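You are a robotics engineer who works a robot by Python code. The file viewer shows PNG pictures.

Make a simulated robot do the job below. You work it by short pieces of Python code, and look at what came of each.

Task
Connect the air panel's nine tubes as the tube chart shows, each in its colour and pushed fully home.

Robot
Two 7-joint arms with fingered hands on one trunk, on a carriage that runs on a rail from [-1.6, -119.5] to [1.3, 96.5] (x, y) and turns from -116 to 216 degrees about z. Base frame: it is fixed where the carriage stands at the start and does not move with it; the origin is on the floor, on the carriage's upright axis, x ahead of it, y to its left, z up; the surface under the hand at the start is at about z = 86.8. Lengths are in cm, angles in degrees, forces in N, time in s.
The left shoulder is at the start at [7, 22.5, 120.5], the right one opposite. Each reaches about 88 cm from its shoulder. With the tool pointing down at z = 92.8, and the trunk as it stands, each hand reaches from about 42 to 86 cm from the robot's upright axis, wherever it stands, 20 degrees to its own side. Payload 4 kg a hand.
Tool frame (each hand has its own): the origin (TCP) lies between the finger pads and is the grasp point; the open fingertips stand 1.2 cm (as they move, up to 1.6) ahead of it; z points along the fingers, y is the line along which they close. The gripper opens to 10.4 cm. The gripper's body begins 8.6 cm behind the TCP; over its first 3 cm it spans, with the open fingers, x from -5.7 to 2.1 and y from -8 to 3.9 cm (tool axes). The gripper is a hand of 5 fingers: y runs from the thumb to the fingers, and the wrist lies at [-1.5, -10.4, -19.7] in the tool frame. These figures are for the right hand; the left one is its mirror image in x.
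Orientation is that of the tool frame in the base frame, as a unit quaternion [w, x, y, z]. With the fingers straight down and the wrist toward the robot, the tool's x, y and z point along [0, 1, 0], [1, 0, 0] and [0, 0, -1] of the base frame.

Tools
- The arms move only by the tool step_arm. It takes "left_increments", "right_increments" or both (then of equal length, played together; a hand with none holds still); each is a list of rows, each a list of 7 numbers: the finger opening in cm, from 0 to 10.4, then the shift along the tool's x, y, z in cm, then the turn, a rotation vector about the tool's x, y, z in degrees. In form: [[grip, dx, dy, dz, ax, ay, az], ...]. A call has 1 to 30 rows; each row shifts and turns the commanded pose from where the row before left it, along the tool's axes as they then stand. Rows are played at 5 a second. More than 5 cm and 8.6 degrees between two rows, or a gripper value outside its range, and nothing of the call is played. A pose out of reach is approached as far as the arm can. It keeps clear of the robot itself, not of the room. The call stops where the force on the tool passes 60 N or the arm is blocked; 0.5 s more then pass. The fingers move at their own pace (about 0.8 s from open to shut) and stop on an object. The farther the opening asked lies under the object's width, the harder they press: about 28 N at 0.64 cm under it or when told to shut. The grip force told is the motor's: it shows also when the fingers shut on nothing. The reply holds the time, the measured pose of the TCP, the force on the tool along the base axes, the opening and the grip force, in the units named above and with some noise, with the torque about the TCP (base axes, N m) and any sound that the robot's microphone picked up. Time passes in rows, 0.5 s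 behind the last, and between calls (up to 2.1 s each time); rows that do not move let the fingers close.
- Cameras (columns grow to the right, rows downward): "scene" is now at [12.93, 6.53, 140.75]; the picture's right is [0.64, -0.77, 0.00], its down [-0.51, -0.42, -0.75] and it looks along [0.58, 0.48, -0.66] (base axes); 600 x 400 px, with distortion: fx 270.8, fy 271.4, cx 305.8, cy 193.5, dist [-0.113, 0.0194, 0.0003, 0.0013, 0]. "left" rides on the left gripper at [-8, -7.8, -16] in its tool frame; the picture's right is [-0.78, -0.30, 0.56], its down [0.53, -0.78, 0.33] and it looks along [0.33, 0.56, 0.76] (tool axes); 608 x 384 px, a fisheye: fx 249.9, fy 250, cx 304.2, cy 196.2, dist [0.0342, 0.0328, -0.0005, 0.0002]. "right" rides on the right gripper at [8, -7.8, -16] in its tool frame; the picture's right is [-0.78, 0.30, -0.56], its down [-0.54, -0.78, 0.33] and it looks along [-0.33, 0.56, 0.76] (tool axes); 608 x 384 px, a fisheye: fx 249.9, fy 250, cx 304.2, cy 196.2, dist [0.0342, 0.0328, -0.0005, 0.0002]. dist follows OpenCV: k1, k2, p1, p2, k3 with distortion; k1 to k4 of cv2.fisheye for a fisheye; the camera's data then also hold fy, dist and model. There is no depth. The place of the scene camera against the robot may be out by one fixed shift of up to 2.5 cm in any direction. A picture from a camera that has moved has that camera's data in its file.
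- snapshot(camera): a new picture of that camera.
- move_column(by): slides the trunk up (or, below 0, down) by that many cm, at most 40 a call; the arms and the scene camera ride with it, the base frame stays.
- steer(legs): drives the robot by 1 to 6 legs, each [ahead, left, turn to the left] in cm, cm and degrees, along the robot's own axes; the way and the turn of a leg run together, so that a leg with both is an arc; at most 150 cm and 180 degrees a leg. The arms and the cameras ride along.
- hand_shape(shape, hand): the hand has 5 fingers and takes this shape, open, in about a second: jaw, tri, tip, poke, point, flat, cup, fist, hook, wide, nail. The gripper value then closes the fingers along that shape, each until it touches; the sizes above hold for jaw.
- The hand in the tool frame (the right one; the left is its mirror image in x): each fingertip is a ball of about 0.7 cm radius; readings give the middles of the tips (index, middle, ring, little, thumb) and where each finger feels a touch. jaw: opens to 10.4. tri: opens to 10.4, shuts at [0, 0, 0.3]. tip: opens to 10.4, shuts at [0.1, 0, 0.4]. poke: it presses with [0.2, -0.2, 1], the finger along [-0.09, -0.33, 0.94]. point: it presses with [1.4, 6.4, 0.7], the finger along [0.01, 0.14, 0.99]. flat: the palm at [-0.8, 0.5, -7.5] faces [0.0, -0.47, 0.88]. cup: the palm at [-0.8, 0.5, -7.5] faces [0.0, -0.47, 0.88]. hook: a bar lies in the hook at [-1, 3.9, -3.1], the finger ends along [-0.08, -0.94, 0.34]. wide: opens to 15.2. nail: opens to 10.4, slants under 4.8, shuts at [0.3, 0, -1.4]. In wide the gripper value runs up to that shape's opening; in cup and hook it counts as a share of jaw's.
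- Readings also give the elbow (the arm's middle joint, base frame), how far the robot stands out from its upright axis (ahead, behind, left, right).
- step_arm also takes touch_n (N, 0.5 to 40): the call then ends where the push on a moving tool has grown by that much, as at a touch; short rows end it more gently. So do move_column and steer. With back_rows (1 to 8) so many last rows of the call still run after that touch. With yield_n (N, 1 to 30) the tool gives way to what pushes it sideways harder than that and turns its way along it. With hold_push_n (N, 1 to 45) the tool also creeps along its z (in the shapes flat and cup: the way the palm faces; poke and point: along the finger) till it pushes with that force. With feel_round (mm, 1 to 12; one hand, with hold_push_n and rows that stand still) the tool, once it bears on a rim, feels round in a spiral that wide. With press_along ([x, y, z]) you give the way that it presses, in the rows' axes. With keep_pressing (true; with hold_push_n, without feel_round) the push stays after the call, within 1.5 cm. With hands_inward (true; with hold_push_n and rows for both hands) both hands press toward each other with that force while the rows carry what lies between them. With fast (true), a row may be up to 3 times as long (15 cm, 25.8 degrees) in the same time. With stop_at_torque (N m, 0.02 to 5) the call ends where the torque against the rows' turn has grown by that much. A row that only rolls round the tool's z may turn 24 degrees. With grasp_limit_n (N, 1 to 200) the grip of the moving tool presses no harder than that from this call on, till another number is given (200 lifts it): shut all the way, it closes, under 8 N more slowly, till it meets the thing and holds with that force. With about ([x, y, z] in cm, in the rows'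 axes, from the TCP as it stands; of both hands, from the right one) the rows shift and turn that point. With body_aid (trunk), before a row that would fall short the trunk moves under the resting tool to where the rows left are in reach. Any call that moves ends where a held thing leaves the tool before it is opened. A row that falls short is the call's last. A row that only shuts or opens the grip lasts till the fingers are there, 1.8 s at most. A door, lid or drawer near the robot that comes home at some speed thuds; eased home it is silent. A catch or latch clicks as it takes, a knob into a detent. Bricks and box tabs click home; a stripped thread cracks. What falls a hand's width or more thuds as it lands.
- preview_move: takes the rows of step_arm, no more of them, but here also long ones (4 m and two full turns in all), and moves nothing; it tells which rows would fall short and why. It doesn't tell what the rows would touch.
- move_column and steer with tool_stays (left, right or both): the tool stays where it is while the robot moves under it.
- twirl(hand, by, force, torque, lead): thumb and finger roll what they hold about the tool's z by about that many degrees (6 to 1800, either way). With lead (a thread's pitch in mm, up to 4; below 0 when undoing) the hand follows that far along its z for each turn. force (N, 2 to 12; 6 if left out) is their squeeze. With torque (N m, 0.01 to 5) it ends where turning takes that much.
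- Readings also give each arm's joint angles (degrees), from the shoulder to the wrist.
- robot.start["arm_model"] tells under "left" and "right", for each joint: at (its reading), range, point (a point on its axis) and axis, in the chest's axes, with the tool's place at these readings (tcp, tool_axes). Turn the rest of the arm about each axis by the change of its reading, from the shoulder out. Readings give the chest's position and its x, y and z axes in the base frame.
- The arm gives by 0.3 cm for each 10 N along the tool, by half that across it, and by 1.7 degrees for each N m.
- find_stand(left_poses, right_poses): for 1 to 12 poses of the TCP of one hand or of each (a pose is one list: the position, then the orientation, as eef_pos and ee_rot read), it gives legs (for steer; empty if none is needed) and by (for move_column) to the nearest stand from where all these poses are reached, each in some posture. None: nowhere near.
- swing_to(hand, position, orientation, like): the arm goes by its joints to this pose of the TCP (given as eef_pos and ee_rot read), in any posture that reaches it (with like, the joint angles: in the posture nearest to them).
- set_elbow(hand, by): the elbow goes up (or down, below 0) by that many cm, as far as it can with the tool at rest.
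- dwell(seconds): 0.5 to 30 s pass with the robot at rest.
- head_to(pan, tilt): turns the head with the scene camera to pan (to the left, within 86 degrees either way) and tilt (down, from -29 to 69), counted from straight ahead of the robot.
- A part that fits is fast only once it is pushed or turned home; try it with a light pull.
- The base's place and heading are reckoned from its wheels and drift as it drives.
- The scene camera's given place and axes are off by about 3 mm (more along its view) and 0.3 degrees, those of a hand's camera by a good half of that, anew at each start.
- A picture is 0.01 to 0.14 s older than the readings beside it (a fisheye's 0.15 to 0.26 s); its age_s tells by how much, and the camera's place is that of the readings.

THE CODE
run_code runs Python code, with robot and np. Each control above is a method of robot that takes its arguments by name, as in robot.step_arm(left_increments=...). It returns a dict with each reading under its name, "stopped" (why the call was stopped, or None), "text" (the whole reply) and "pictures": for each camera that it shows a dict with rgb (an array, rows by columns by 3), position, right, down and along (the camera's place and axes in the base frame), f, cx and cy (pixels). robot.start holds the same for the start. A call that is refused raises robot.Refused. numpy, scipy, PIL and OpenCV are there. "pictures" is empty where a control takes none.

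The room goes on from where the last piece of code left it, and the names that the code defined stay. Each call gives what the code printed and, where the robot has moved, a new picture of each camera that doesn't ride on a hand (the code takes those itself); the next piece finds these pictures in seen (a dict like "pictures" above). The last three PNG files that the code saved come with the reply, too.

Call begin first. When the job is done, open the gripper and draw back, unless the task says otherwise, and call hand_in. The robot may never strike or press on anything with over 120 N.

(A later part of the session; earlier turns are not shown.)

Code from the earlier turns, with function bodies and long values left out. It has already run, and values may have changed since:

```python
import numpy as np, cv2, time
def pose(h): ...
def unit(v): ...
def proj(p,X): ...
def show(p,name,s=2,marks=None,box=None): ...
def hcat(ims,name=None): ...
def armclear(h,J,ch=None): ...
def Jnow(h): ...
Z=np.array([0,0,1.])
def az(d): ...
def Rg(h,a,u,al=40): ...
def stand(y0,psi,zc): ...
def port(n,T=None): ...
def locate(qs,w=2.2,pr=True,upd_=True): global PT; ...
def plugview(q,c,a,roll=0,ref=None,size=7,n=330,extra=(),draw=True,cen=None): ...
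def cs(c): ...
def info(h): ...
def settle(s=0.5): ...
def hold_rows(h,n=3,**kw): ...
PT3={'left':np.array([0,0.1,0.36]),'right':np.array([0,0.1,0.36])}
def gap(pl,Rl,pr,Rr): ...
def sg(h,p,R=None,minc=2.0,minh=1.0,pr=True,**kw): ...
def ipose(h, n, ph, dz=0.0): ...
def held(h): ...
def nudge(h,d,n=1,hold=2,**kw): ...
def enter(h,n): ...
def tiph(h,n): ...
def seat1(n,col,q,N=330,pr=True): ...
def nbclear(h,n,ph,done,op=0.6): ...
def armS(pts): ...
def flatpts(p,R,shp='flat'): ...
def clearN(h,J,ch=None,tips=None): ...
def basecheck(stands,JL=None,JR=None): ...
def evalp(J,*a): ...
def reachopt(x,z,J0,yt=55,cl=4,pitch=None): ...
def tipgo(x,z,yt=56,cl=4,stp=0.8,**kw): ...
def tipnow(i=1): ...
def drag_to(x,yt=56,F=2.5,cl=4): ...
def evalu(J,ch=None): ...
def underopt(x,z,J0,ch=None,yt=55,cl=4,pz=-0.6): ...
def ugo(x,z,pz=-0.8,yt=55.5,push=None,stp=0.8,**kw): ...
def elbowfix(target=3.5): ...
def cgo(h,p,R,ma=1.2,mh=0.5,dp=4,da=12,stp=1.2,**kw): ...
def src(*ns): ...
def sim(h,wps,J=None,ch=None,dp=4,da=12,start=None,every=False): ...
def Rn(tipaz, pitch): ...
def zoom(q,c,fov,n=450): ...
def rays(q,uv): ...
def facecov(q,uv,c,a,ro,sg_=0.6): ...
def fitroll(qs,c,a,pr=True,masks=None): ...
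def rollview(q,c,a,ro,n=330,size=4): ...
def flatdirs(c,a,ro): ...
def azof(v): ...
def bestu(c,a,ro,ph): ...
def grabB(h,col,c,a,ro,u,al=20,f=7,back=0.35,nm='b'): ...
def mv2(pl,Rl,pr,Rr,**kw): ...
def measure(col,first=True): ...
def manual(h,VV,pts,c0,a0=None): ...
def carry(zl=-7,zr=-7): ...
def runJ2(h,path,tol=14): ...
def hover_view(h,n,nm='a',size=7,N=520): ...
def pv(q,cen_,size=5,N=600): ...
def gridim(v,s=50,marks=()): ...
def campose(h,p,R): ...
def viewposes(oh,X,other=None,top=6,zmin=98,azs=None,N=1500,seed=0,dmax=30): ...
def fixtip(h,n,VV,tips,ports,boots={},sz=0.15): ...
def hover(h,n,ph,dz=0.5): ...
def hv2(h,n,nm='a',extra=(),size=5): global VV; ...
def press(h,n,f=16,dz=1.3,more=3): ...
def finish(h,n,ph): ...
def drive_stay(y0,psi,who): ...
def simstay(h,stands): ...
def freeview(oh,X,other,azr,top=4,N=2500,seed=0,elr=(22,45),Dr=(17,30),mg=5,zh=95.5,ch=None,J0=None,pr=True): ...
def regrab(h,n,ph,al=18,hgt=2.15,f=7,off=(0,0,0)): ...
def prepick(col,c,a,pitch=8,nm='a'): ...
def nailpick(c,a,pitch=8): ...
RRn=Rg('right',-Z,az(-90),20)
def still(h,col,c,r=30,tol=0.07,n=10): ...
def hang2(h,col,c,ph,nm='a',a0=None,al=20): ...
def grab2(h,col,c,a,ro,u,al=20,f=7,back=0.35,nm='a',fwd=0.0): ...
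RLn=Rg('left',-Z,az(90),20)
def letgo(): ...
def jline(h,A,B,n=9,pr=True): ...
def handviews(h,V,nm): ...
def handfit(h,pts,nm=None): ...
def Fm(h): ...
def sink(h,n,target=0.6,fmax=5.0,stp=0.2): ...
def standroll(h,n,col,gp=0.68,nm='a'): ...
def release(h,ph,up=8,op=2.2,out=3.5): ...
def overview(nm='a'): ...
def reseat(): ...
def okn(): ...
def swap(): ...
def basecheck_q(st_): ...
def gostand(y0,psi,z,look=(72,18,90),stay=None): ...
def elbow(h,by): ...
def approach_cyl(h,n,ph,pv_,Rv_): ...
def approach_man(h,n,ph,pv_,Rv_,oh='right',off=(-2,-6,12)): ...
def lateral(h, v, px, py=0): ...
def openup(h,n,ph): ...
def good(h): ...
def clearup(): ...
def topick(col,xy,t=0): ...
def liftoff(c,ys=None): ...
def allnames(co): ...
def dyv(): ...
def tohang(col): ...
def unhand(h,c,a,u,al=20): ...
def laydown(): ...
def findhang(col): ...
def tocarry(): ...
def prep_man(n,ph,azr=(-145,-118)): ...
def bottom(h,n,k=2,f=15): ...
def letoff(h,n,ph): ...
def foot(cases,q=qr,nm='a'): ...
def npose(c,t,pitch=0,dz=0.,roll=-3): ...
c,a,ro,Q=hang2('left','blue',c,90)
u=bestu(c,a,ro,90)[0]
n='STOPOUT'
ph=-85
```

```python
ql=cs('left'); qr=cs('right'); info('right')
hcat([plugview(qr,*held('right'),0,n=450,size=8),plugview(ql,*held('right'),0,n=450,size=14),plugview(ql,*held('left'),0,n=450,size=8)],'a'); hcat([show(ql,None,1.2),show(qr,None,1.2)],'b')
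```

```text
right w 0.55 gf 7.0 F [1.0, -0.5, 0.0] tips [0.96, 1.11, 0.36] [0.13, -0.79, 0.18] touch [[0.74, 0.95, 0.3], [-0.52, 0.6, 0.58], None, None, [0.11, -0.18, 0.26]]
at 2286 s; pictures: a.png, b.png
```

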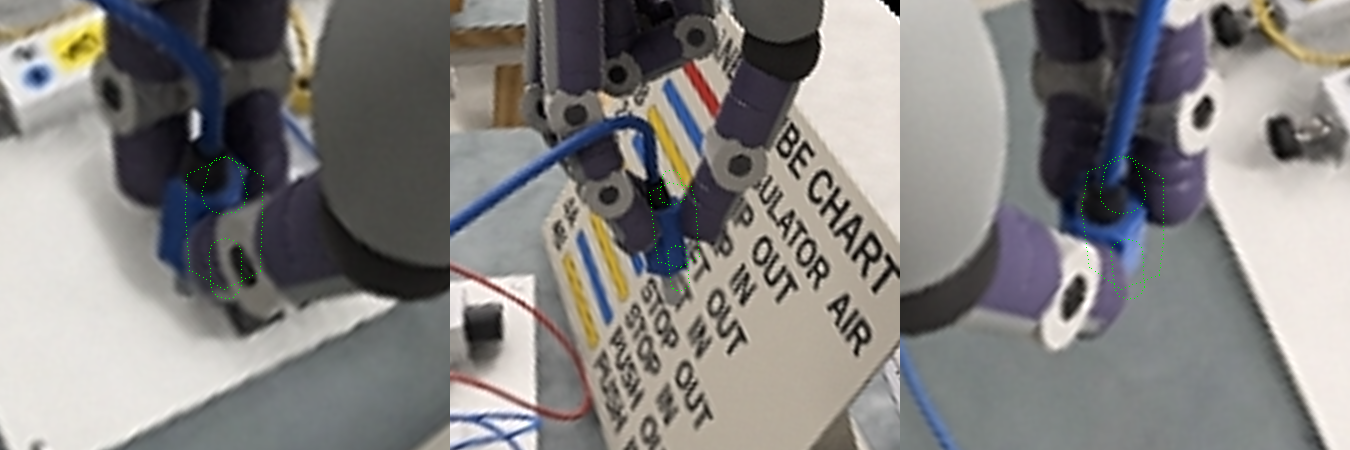

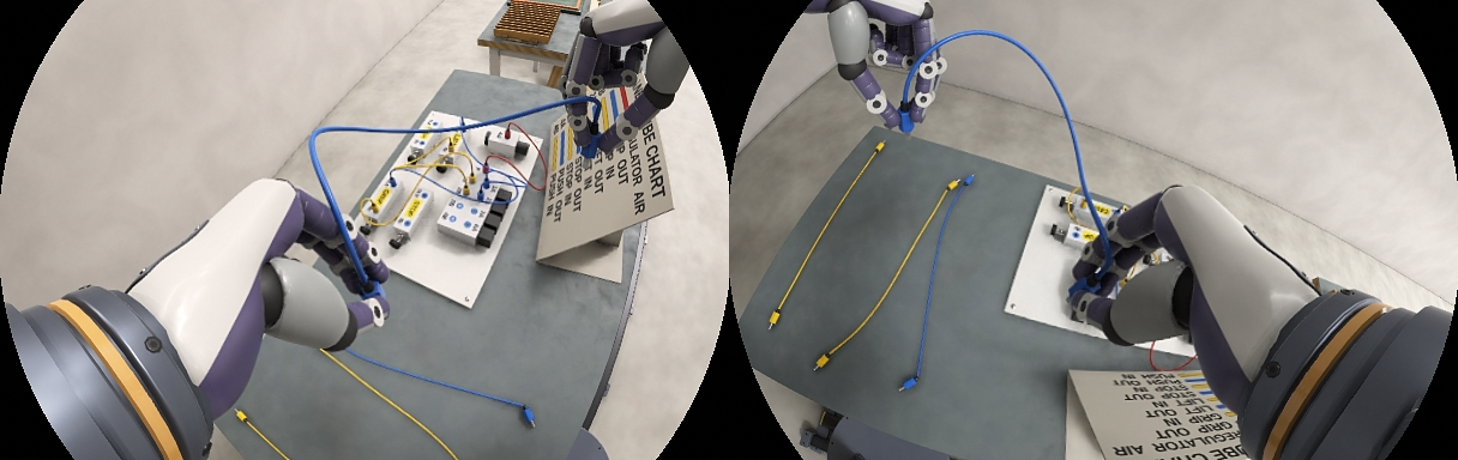

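```python
hold_rows('right',1,grasp_limit_n=5.5)
gostand(30,10,134); h='right'; n='STOPOUT'; ph=-85
Rv=Rg('left',-Z,az(102),50); P0=port(n); X=P0+[0,8,0]; qs=[]
pH,RH=ipose(h,X,ph,14)
for w in [(P0+[-7,26,30],Rv,pH+[-6,-3,12],RH),(P0+[-4,26,20],Rv,pH,RH)]:
    mv2(*w,stp=2.0); settle(); qs+=[cs('left'),cs('right')]
locate(qs); info('right'); info('left')
hcat([show(cs('left'),None,1.3),show(cs('right'),None,1.3)],'a')
```

```text
base clr 16.3
base [ 0.4  29.49  9.9 ] chest [0.23, 29.59, 135.03]
panel [-0.03 -0.    0.07] 17 rms 0.078
  right w 0.5 gf 6.1 F [-0.5, -0.6, -0.7] tips [0.96, 1.11, 0.36] [0.15, -0.91, 0.33] touch [[0.77, 1.03, 0.33], [-0.48, 0.61, 0.44], None, None, [0.15, -0.21, 0.31]]
  left w 0.59 gf 5.2 F [-0.5, -0.5, -1.4] tips [-0.9, 0.78, 0.39] [0.04, -1.23, 0.31] touch [[-0.56, 0.44, 0.34], [0.58, 0.6, 0.38], None, None, [0.05, -0.7, 0.34]]
at 2302 s; pictures: scene, a.png
```

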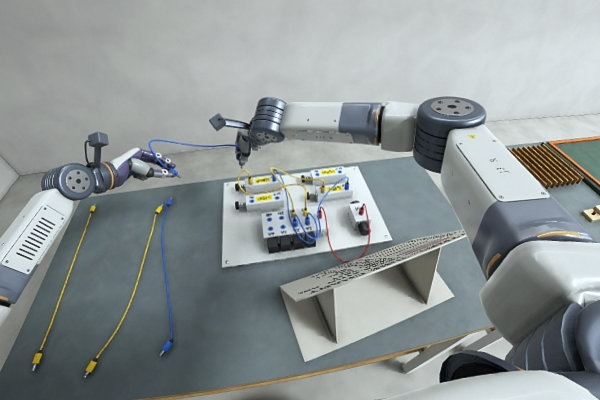

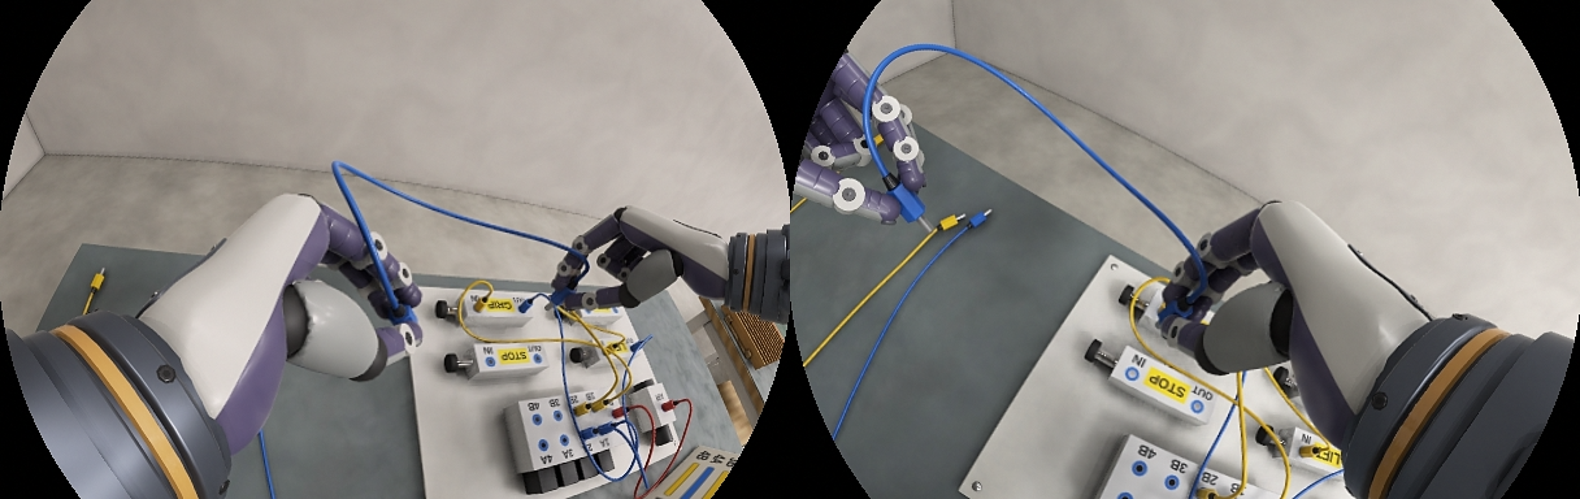

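```python
c,a=held(h); VV=[pv(q,c,6,560) for q in [cs('left'),cs('right'),qs[0]][:2]]
hcat([gridim(v,marks=[(c+2.5*a,(0,255,0)),(c-1.1*a,(0,255,0))]) for v in VV],'a'); print(c,a,[np.round(unit(c-v['position']),2) for v in VV])
```

```text
[ 73.42  33.85 106.76] [ 0. -0. -1.] [array([ 0.4, -0.7, -0.6]), array([ 0.47, -0.11, -0.87])]
at 2302 s; pictures: a.png
```

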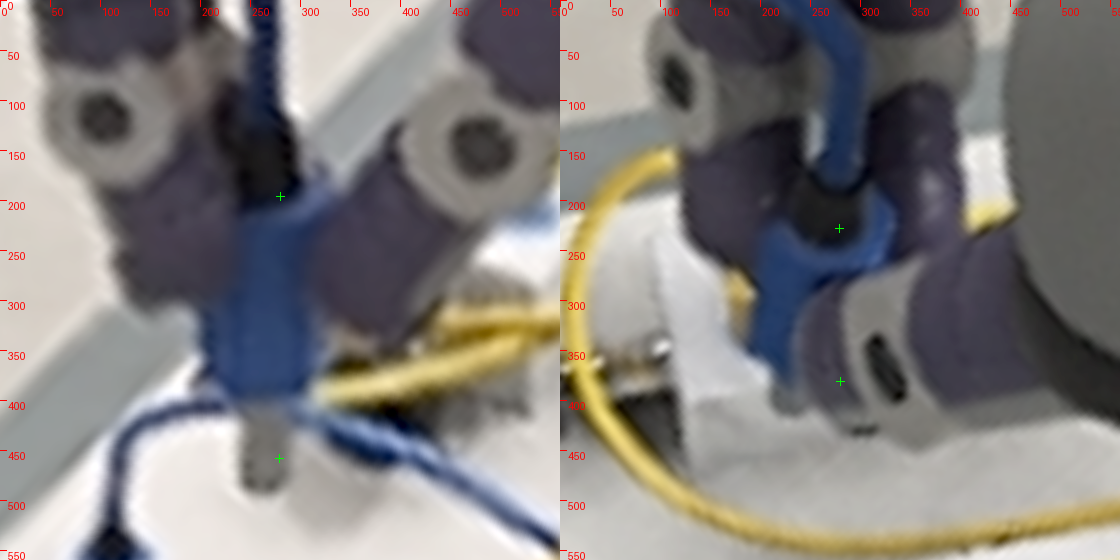

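```python
fixtip(h,n,VV,{0:(262,480),1:(226,402)},{i:proj(VV[i],port(n)) for i in (0,1)},{0:(263,195),1:(265,218)},sz=0.3)
mv2(P0+[-3,25,15],Rv,*ipose(h,X,ph,4),stp=1.2); ims=[show(cs('left'),None,1.2)]
mv2(P0+[-3,18.5,13],Rv,*ipose(h,n,ph,3.5),stp=0.8); info('right'); ims.append(show(cs('left'),None,1.2)); hcat(ims,'b')
hover(h,n,ph,0.9); hv2(h,n)
```

```text
tip moved [-0.17  0.67  0.18] boot [0.09 0.15 0.13] tip-port [ 0.06  8.95 14.12] tilt [-0.07  0.14] res [0.1, 1.0, 0.4, -0.6, 0.3, -0.5, -0.2, -0.1]
  right w 0.49 gf 5.8 F [0.2, -0.7, 0.0] tips [0.96, 1.11, 0.36] [0.15, -0.91, 0.33] touch [[0.68, 1.03, 0.25], [-0.58, 0.58, 0.48], None, None, [0.15, -0.34, 0.31]]
  right w 0.49 gf 5.8 F [0.1, -0.3, -0.8] tips [0.96, 1.11, 0.36] [0.08, -0.85, 0.24] touch [[0.69, 1.03, 0.29], [-0.47, 0.6, 0.56], None, None, [0.07, -0.19, 0.28]]
at 2312 s; pictures: scene, b.png, a.png
```

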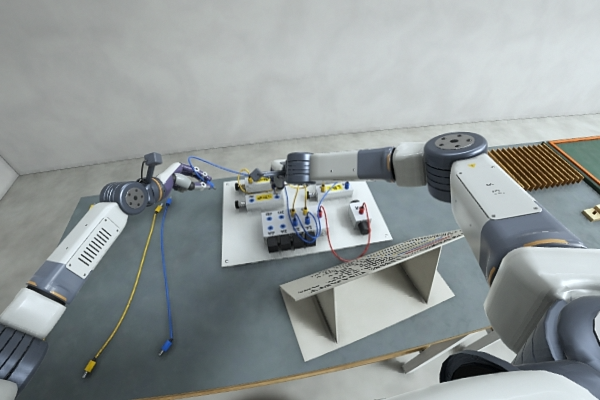

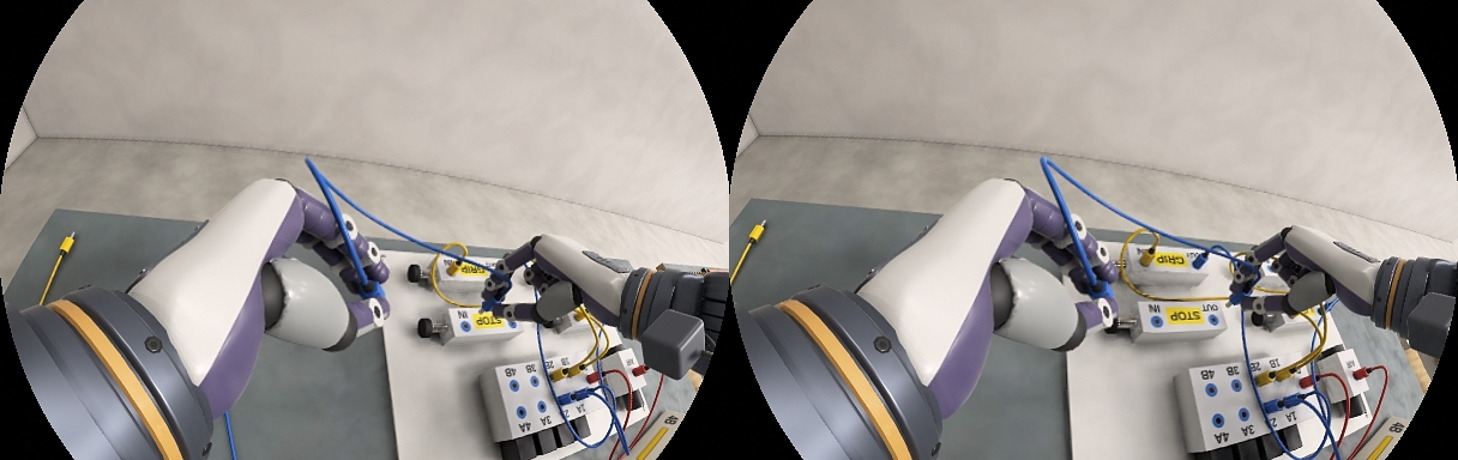

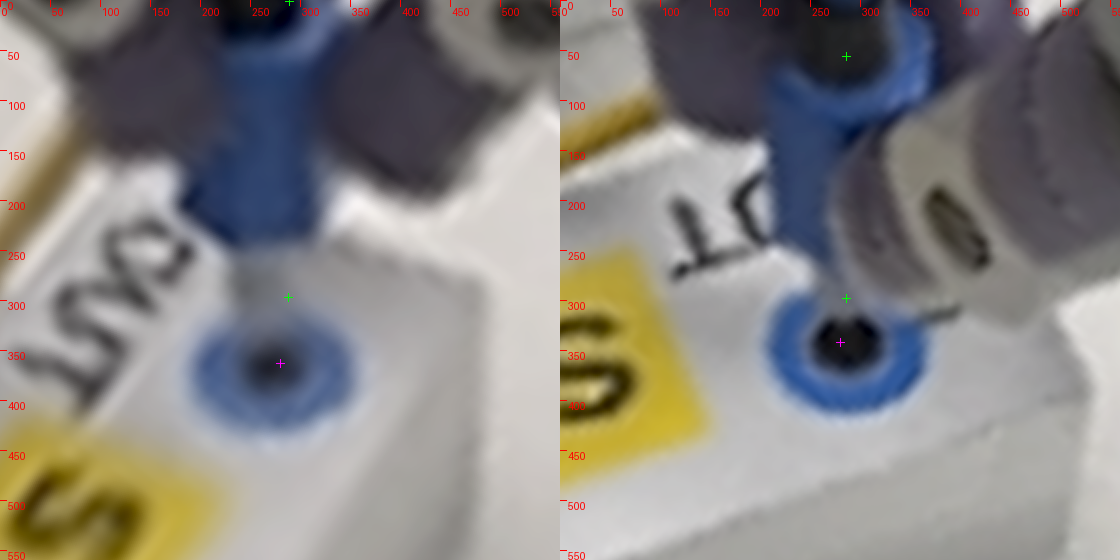

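```python
fixtip(h,n,VV,{0:(264,312),1:(278,300)},{0:(273,369),1:(287,345)},{0:(258,5),1:(280,52)},sz=0.3)
hover(h,n,ph,0.3); hv2(h,n)
```

```text
tip moved [ 0.11  0.11 -0.06] boot [ 0.18  0.04 -0.06] tip-port [0.04 0.08 0.82] tilt [-0.02  0.02] res [0.3, 0.0, -0.2, -0.2, 0.4, 0.5, -0.0, -0.5]
  right w 0.49 gf 5.3 F [-0.8, 0.2, 0.7] tips [0.96, 1.11, 0.36] [0.08, -0.85, 0.24] touch [[0.65, 0.96, 0.27], [-0.52, 0.59, 0.49], None, None, [0.11, -0.21, 0.34]]
at 2315 s; pictures: scene, a.png
```

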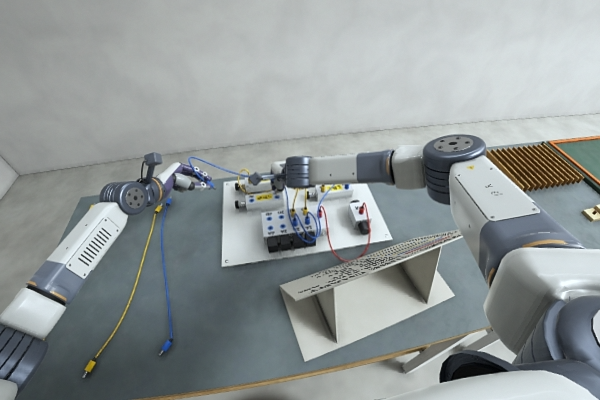

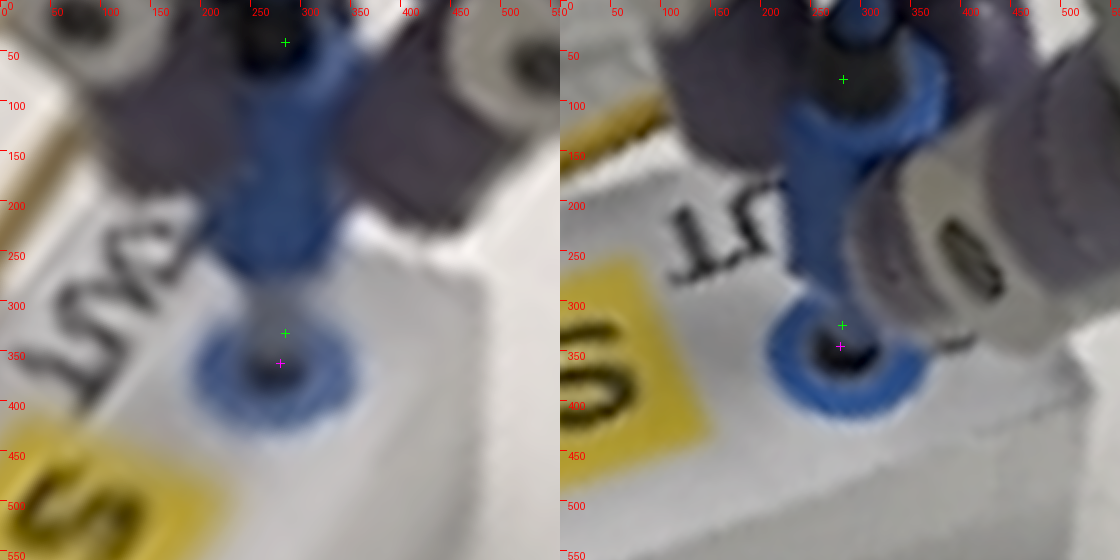

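```python
enter(h,n); print(sink(h,n,0.9)); hv2(h,n)
```

```text
STOP stopped in row 11 (right hand): the force on the tool changed by as much as was asked; the commanded pose now lies on the row's line, as far along as the tool got
  depth 0.20 F [0.4, -0.5, 0.1] w 0.51 gf 5.9
   sink 0.24 [ 0.1 -0.6  3.2] 0.52
   sink 0.57 [ 0.2 -0.6  2.5] 0.52
   sink 0.75 [-0.7 -0.2  3.6] 0.52
   sink 0.64 [-0.5 -1.2  6.1] 0.55
False
  right w 0.55 gf 5.3 F [-0.5, -1.2, 6.1] tips [0.96, 1.11, 0.36] [0.01, -0.69, 0.22] touch [[0.68, 0.92, 0.33], [-0.52, 0.46, 0.52], None, None, [0.11, -0.26, 0.38]]
at 2322 s; pictures: scene, a.png
```

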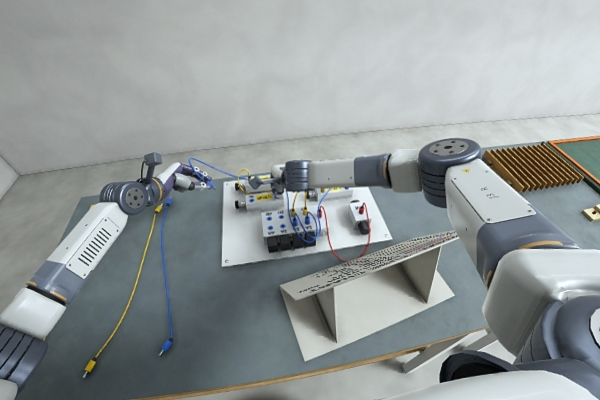

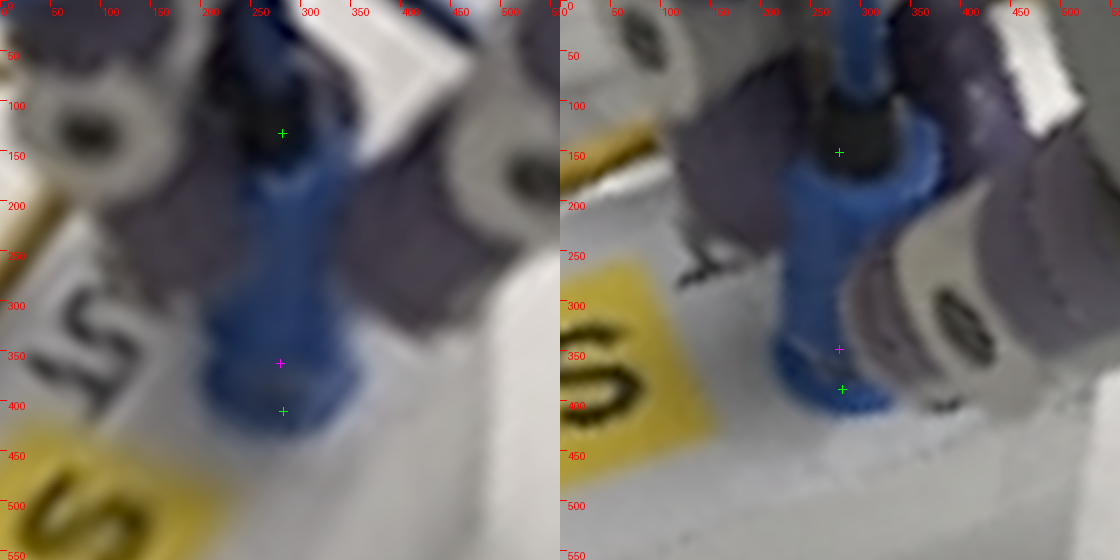

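```python
openup(h,n,ph); settle(); print(standroll(h,n,'blue'))
```

```text
view 0 n 224 best 51.0 contrast 2.45
  off [-0.06  0.   -0.04] flats toward [-51, -111]
   view 0 n 72 best 42.0 contrast 1.96
  off [0.15 0.03 0.04] flats toward [-42, -102]
[np.float64(51.0), np.float64(42.0)]
at 2326 s; pictures: scene, a.png
```

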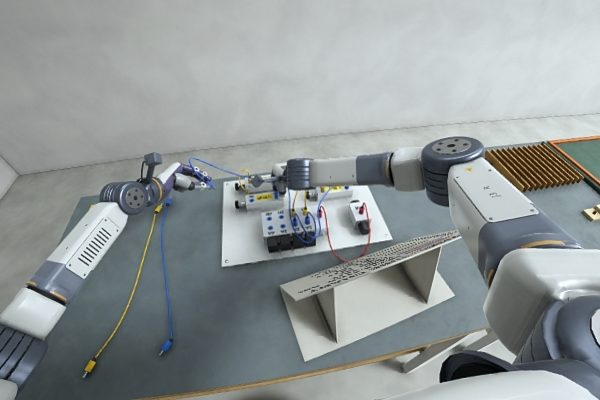

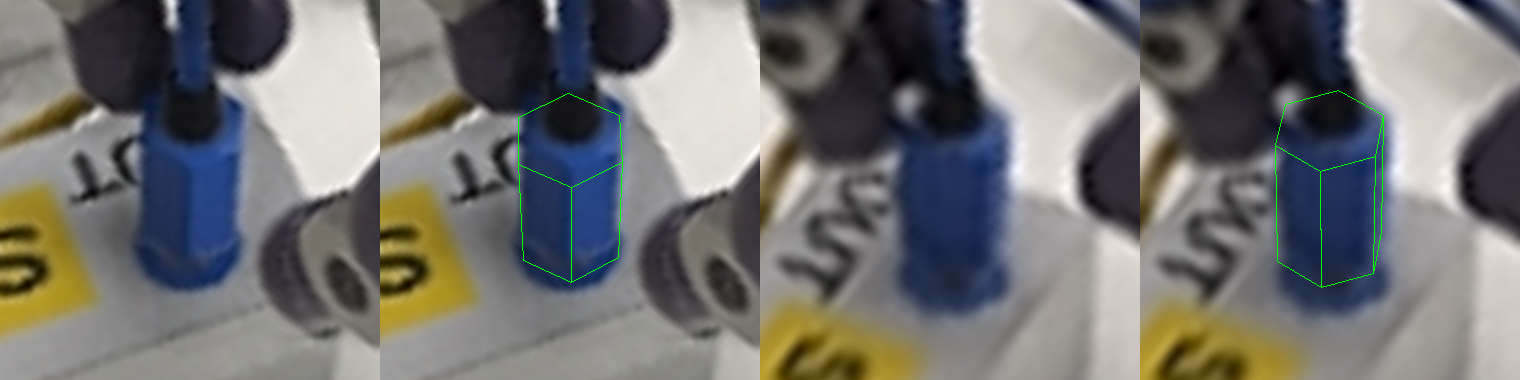

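```python
for f_ in (-51,-111):
    R=Rg(h,-Z,az(f_),18); p=port(n)+2.3*Z-R@PT3[h]; sim(h,[(p,R),(p-1.2*Z,R),(p+8*Z+3.5*az(f_),R)]); print(gap(*pose('left'),p,R))
```

```text
[73.2 25.4 93. ] arm 2.7 hand 1.5 marg 1 err 9.03 [  61.   36.  -74.   60. -104.   38. -171.] elbow [ 39.  -5. 121.] wrist [ 66.  10. 113.]
[73.2 25.4 91.8] arm 8.0 hand 1.2 marg 1 err 10.38 [  74.   36. -103.   57.  -84.   26. -171.] elbow [ 41.  -5. 126.] wrist [ 67.   9. 112.]
[ 75.4  22.7 101. ] arm 3.6 hand 4.1 marg 1 err 11.12 [  68.   42.  -74.   62.  -99.   45. -171.] elbow [ 39.  -8. 125.] wrist [ 68.   5. 120.]
16.362040340085933
[73.1 25.5 93. ] arm 5.5 hand 1.1 marg 16 err 0.00 [  68.   29.  -94.   71. -146.   52.  -77.] elbow [ 42.  -1. 122.] wrist [ 61.  22. 111.]
[73.1 25.5 91.8] arm 4.9 hand -0.1 marg 18 err 0.00 [  67.   28.  -94.   69. -146.   50.  -77.] elbow [ 42.  -1. 122.] wrist [ 61.  22. 110.]
[ 71.8  22.2 101. ] arm 6.2 hand 3.0 marg 19 err 0.00 [  75.   38.  -92.   85. -140.   59.  -80.] elbow [ 41.  -6. 127.] wrist [ 59.  19. 119.]
12.626218223521906
at 2326 s; pictures: none, as the robot has not moved
```

```python
ph=-108; regrab(h,n,ph,hgt=2.3,off=(-0.04,0,0)); hv2(h,n); print(armclear(h,Jnow(h)),tiph(h,n))
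```

```text
right w 0.4 gf 4.9 F [0.8, -2.3, 0.4] tips [1.02, 0.93, 0.46] [-0.02, -1.29, 0.36] touch [[0.65, 0.4, 0.36], [-0.38, 0.61, 1.05], None, None, [0.22, -0.74, 0.36]]
  right w 0.4 gf 4.9 F [0.8, -2.3, 0.4] tips [1.02, 0.93, 0.46] [-0.02, -1.29, 0.36] touch [[0.65, 0.4, 0.36], [-0.38, 0.61, 1.05], None, None, [0.22, -0.74, 0.36]]
(5.297498150128014, 'chart') 2.1926600467256634
at 2331 s; pictures: scene, a.png
```

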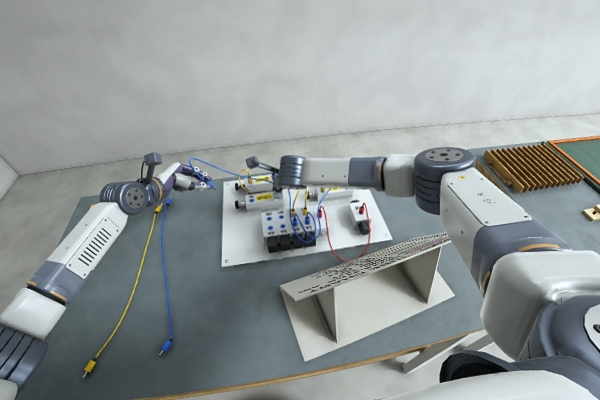

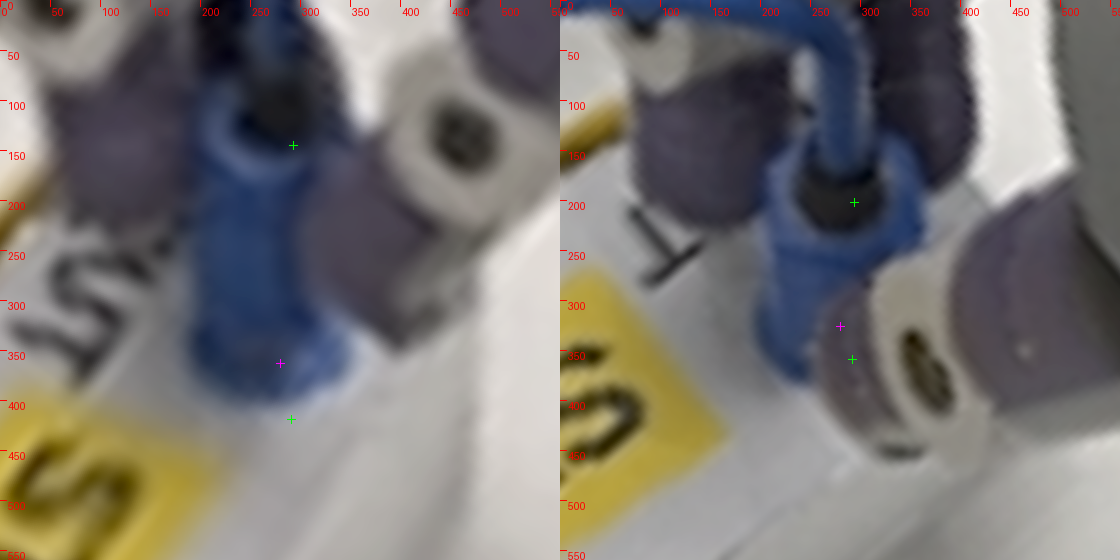

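```python
ok=press(h,n,f=18,dz=1.2); print(ok); hv2(h,n)
```

```text
relieve [ 0.04 -0.1 ] [0.5, -0.9, 0.3]
  shove: tips 2.25 -> 1.99 F [-0.7, -1.2, 12.3] w 0.37 gf 18.6
SOUND: heard: snap
  more: tips 1.55 F [-2.3, -1.3, 11.0] w 0.37
True
  right w 0.37 gf 18.0 F [-2.3, -1.3, 11.0] tips [1.02, 0.96, 0.39] [-0.05, -1.13, 0.25] touch [[0.78, 0.58, 0.3], [-0.62, 0.54, 0.83], None, None, [0.15, -0.59, 0.29]]
at 2334 s; pictures: scene, a.png
```

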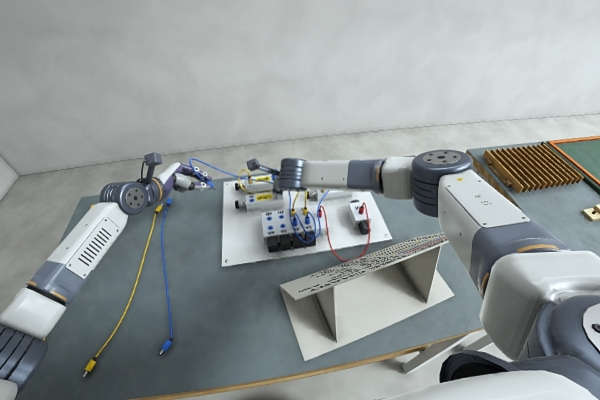

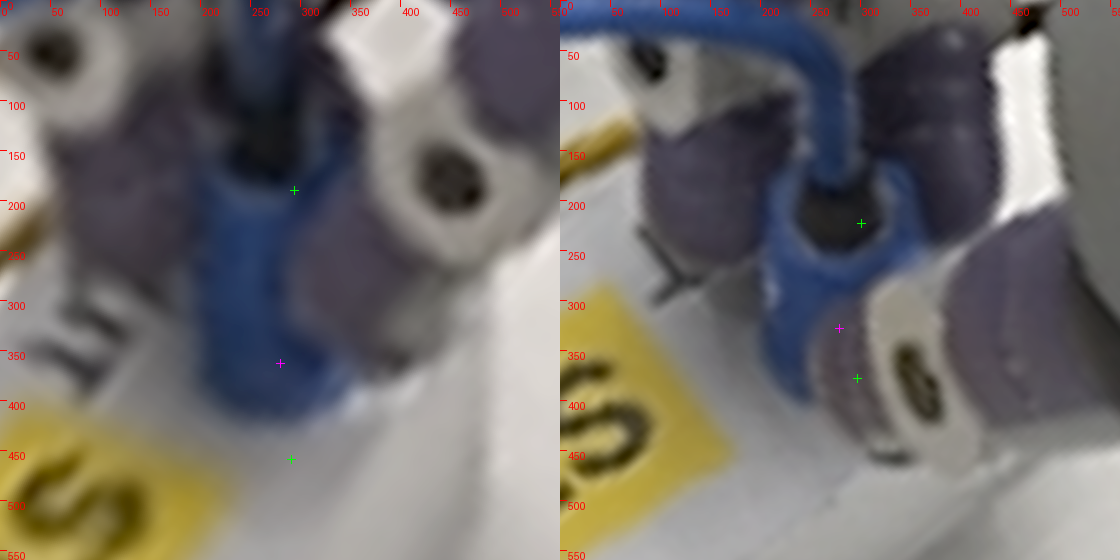

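```python
bottom(h,n); letoff(h,n,ph); settle(); ql=cs('left'); qr=cs('right')
hcat([seat1(n,'blue',ql),seat1(n,'blue',qr)],'a'); hcat([show(ql,None,1.3),show(qr,None,1.3)],'b')
```

```text
bottom [-2.0, -3.8, 12.7] 1.45
  bottom [1.0, -2.1, 14.4] 1.42
  off by [-0.08  0.07 -0.68] 0.4 [73.7, 38.7, -92.9, 83.1, -140.3, 54.7, -82.8]
  seat STOPOUT gap 0.02 err 0.170 elev 47
  seat STOPOUT gap 0.10 err 0.153 elev 74
at 2345 s; pictures: scene, a.png, b.png
```

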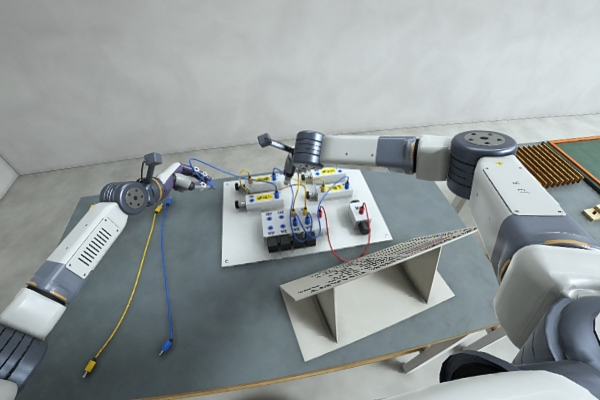

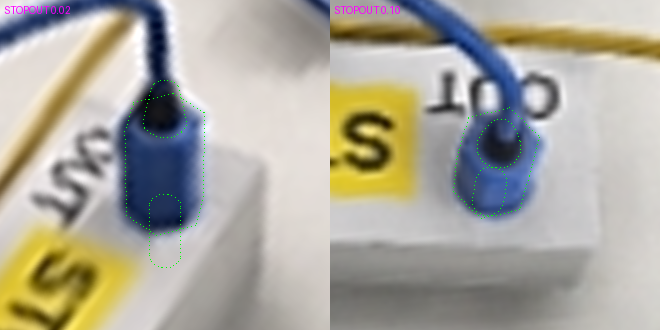

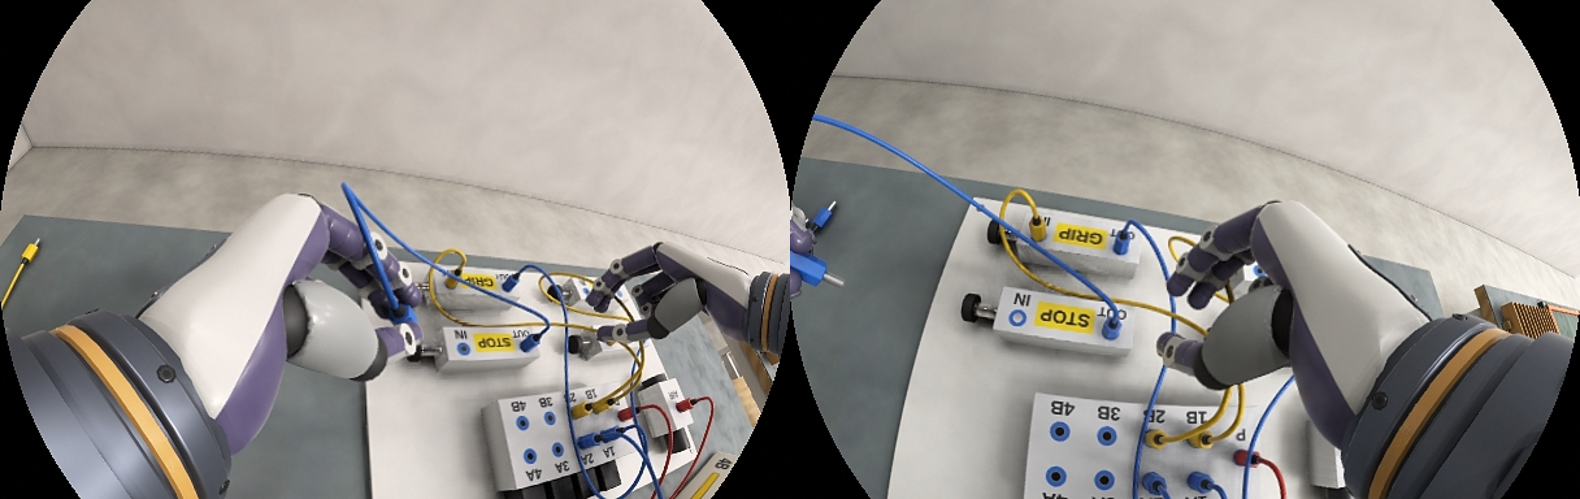

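```python
p,R=pose('right'); sg('right',p+[-1,-3,10],R,touch_n=5,pr=False); sg('right',[68,12,118],RRn)
sg('left',[67,42,110],Rg('left',-Z,az(90),30)); info('left')
simstay('left',[(29.5,10,135),(6,10,135),(6,10,133)])
```

```text
right at [ 68.1  12.  118. ] arm clr 15.6 chart marg 47 [  88.   62.  -84.   97. -106.   56. -124.]
  left at [ 66.9  41.7 109.9] arm clr 28.4 table marg 47 [ 64.  24. -61.  78.  61. -55.  46.]
  left w 0.59 gf 4.5 F [0.2, 0.5, -0.7] tips [-0.9, 0.78, 0.39] [0.04, -1.23, 0.31] touch [[-0.6, 0.44, 0.32], [0.58, 0.59, 0.36], None, None, [0.12, -0.7, 0.3]]
(6, 10, 135) arm 19.6 marg 50 err 0.00 [ 63.  38. -51.  60.  87. -57.   7.]
(6, 10, 133) arm 20.6 marg 56 err 0.00 [ 65.  38. -51.  61.  87. -59.   9.]
at 2353 s; pictures: scene
```

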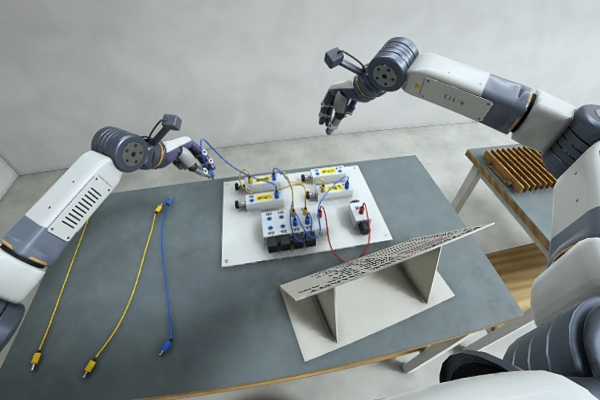

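```python
gostand(5,10,133,look=(66,22,90),stay='left'); h='left'; n='3A'; ph=80
print([ (f_,np.round(nbclear(h,n,f_,['2A','2B','1A','1B','P']),2)) for f_ in (60,70,80,90,100)])
VA=prep_man(n,ph)
```

```text
base clr 13.0
base [ 0.4  29.49  9.9 ] chest [0.34, 29.42, 133.87]
base [0.24 5.4  9.4 ] chest [0.0, 5.36, 134.04]
[(60, array([1.11, 1.45])), (70, array([1.31, 1.87])), (80, array([1.53, 2.31])), (90, array([1.77, 2.53])), (100, array([2.01, 2.76]))]
  left at [ 61.1  25.6 110. ] arm clr 15.9 chart marg 50 [ 64.  38. -60.  94.  62. -61.  34.]
  left w 0.61 gf 6.9 F [0.1, 0.0, 0.2] tips [-0.9, 0.78, 0.39] [-0.02, -1.15, 0.3] touch [[-0.64, 0.49, 0.15], [0.61, 0.58, 0.41], None, None, [0.06, -0.56, 0.27]]
   [61.  25.7 92.6] err 0.0 marg 52 arm 9.4 chart hand 0.5 manif [ 50.  34. -66.  81.  53. -42.  29.]
   [ 67.  15. 104.] z [ 0.6 -0.2 -0.8] az -136 el 50 D 26 arm 11.4 gap 6.1 [  83.   22. -102.   87. -149.   47. -154.]
   [ 65.  16. 102.] z [ 0.4  0.2 -0.9] az -129 el 45 D 28 arm 6.8 gap 6.5 [  72.   32.  -93.   90. -153.   24. -140.]
   [ 68.  13. 104.] z [ 0.5  0.  -0.8] az -121 el 44 D 28 arm 10.2 gap 8.6 [  79.   31.  -98.   88. -145.   28. -161.]
at 2369 s; pictures: scene, a.png
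```

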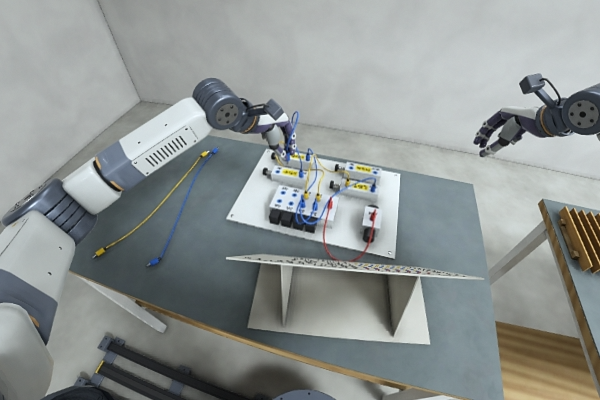

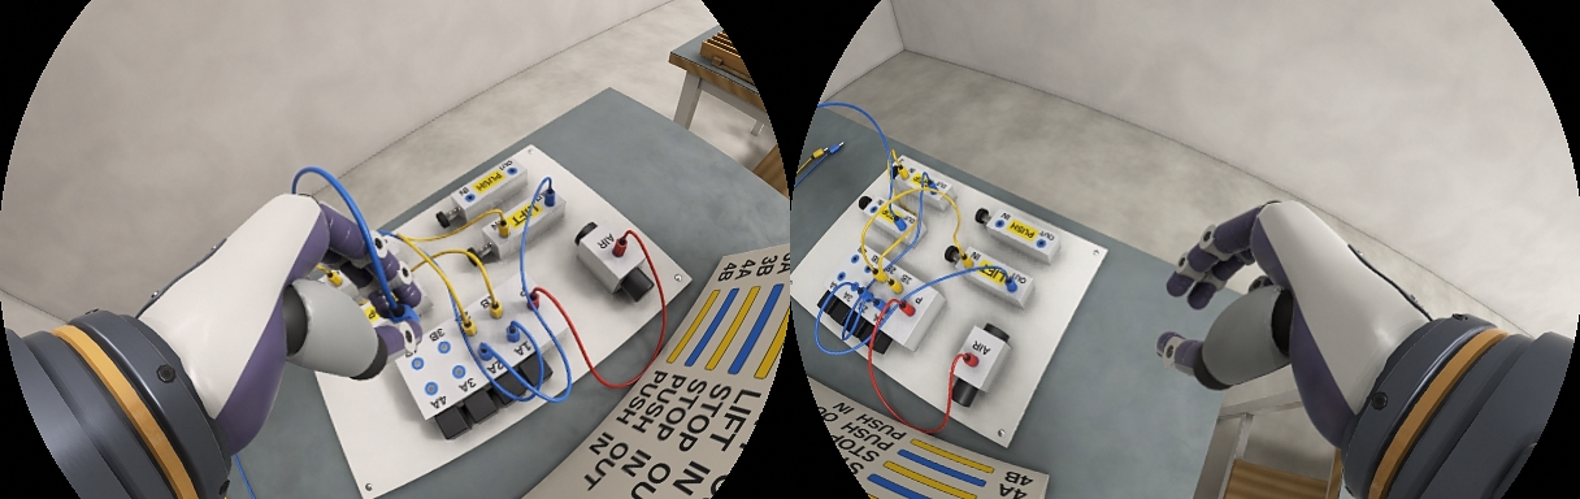

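```python
approach_man(h,n,ph,*VA[0])
```

```text
right at [ 67.4  14.9 103.9] arm clr 11.2 chart marg 15 [  84.   21. -104.   87. -149.   46. -152.]
panel [0.11 0.16 0.44] 11 rms 0.107
  left w 0.61 gf 7.5 F [0.8, 0.1, 0.3] tips [-0.9, 0.78, 0.39] [-0.02, -1.15, 0.3] touch [[-0.63, 0.55, 0.24], [0.61, 0.59, 0.39], None, None, [0.16, -0.58, 0.28]]
at 2388 s; pictures: scene, a.png, b.png
```

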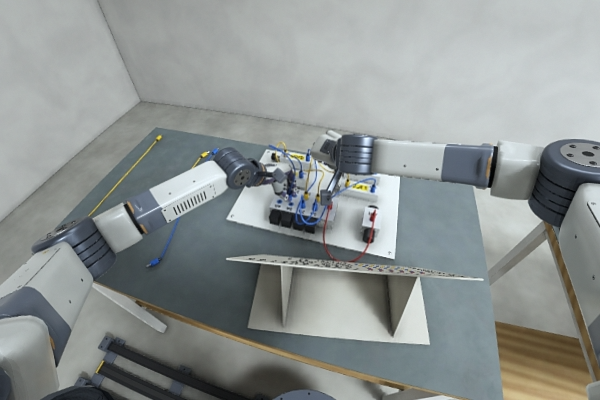

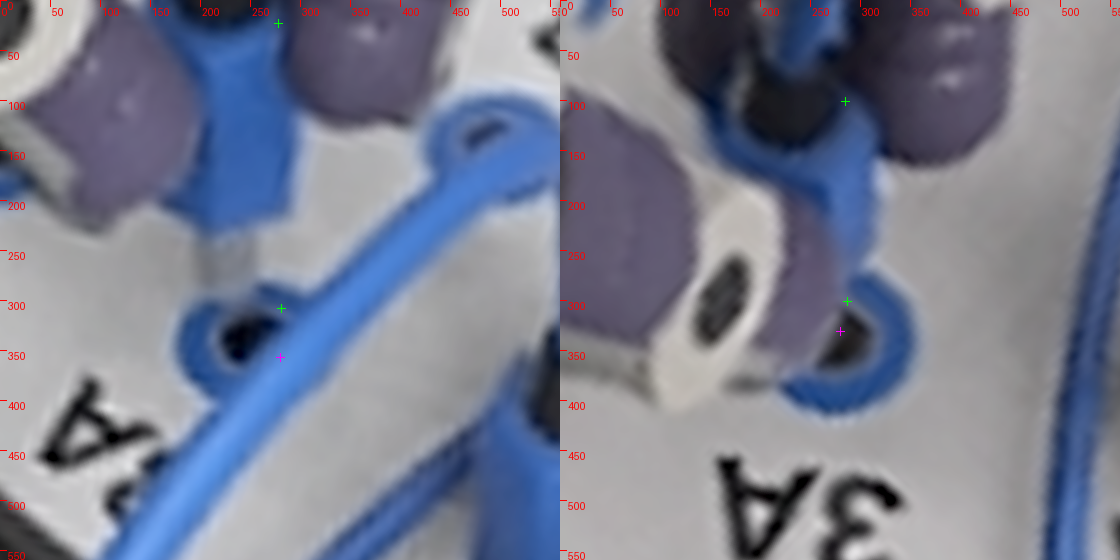

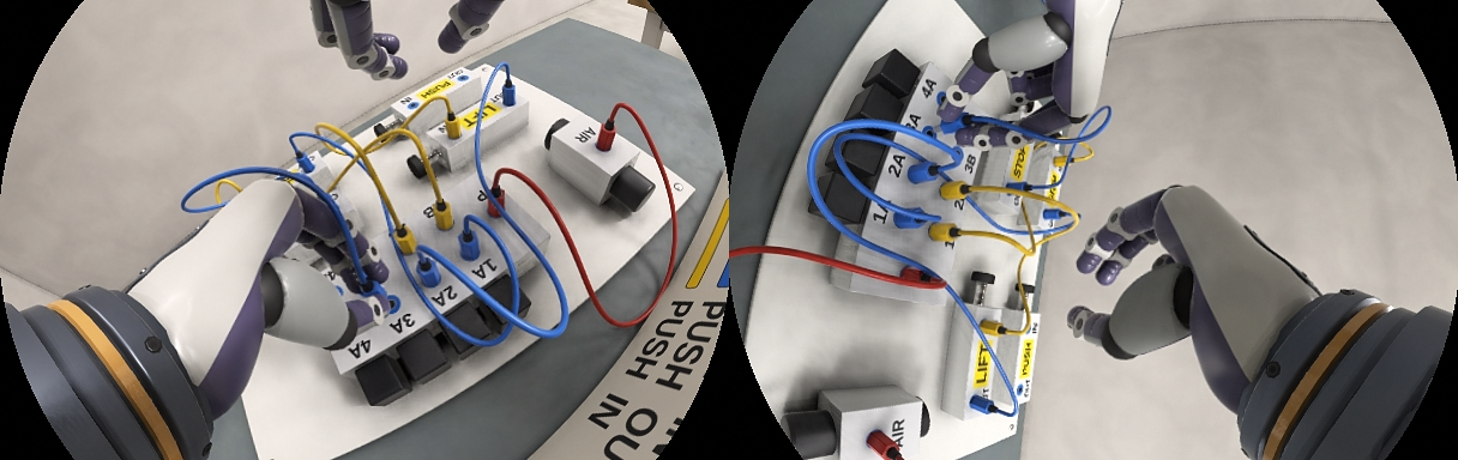

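```python
fixtip(h,n,VV,{0:(224,284)},{0:(255,340),1:(277,341)},{0:(216,-2),1:(230,104)},sz=0.3)
hover(h,n,ph,0.35); hv2(h,n)
```

```text
tip moved [-0.06  0.35 -0.12] boot [ 0.02  0.41 -0.12] tip-port [-0.12  0.27  0.69] tilt [-0.01 -0.02] res [0.0, 0.0, 0.3, -0.8, 0.3, 0.8]
  left w 0.61 gf 6.7 F [0.3, -0.9, 0.0] tips [-0.9, 0.78, 0.39] [-0.02, -1.15, 0.3] touch [[-0.54, 0.5, 0.27], [0.65, 0.62, 0.4], None, None, [0.17, -0.59, 0.28]]
at 2391 s; pictures: scene, a.png
```

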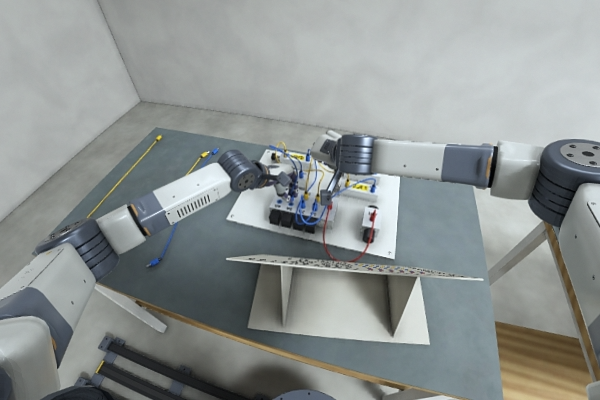

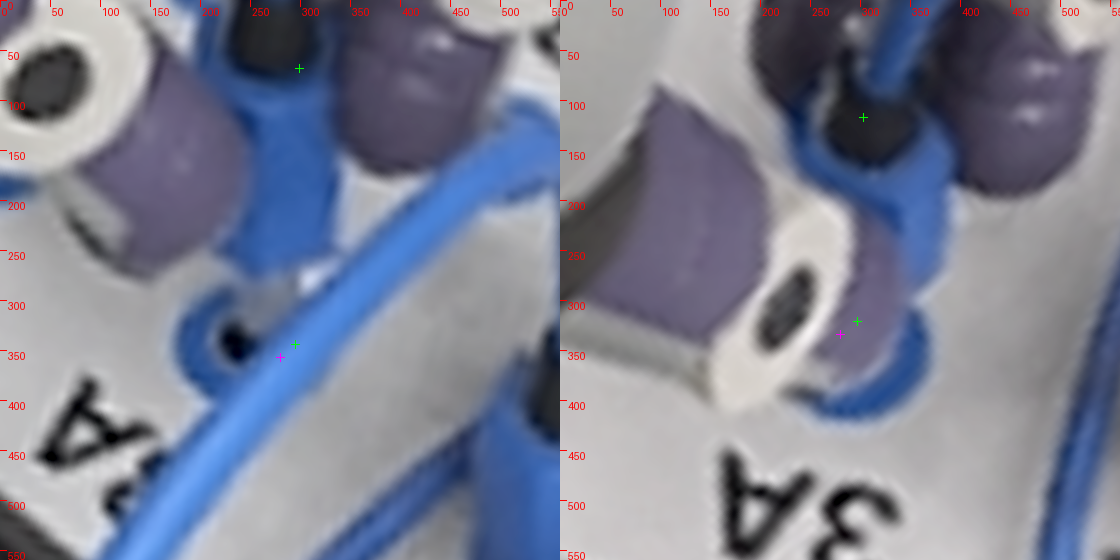

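```python
c,a=held(h); e=port(n)-(c+2.5*a); print(e); nudge(h,[e[0],e[1],0],hold=3); hv2(h,n,'b'); c,a=held(h); print(port(n)-(c+2.5*a))
enter(h,n); print(sink(h,n,0.6)); hv2(h,n)
```

```text
[-0.04  0.16 -0.29]
  left w 0.61 gf 6.5 F [-0.3, 0.5, -1.4] tips [-0.9, 0.78, 0.39] [-0.02, -1.15, 0.3] touch [[-0.64, 0.5, 0.13], [0.63, 0.65, 0.43], None, None, [0.18, -0.69, 0.29]]
[ 0.06 -0.09 -0.36]
STOP stopped in row 11 (left hand): the force on the tool changed by as much as was asked; the commanded pose now lies on the row's line, as far along as the tool got
  depth 0.32 F [-0.5, -0.7, 0.5] w 0.61 gf 7.4
   sink 0.35 [-0.4  0.5  3.6] 0.61
   sink 0.57 [-0.9 -0.7  2.3] 0.61
True
  left w 0.61 gf 7.4 F [-0.9, -0.7, 2.3] tips [-0.87, 0.8, 0.3] [-0.02, -1.15, 0.3] touch [[-0.58, 0.43, 0.23], [0.47, 0.63, 0.33], None, None, [0.12, -0.58, 0.3]]
at 2397 s; pictures: scene, b.png, a.png
```

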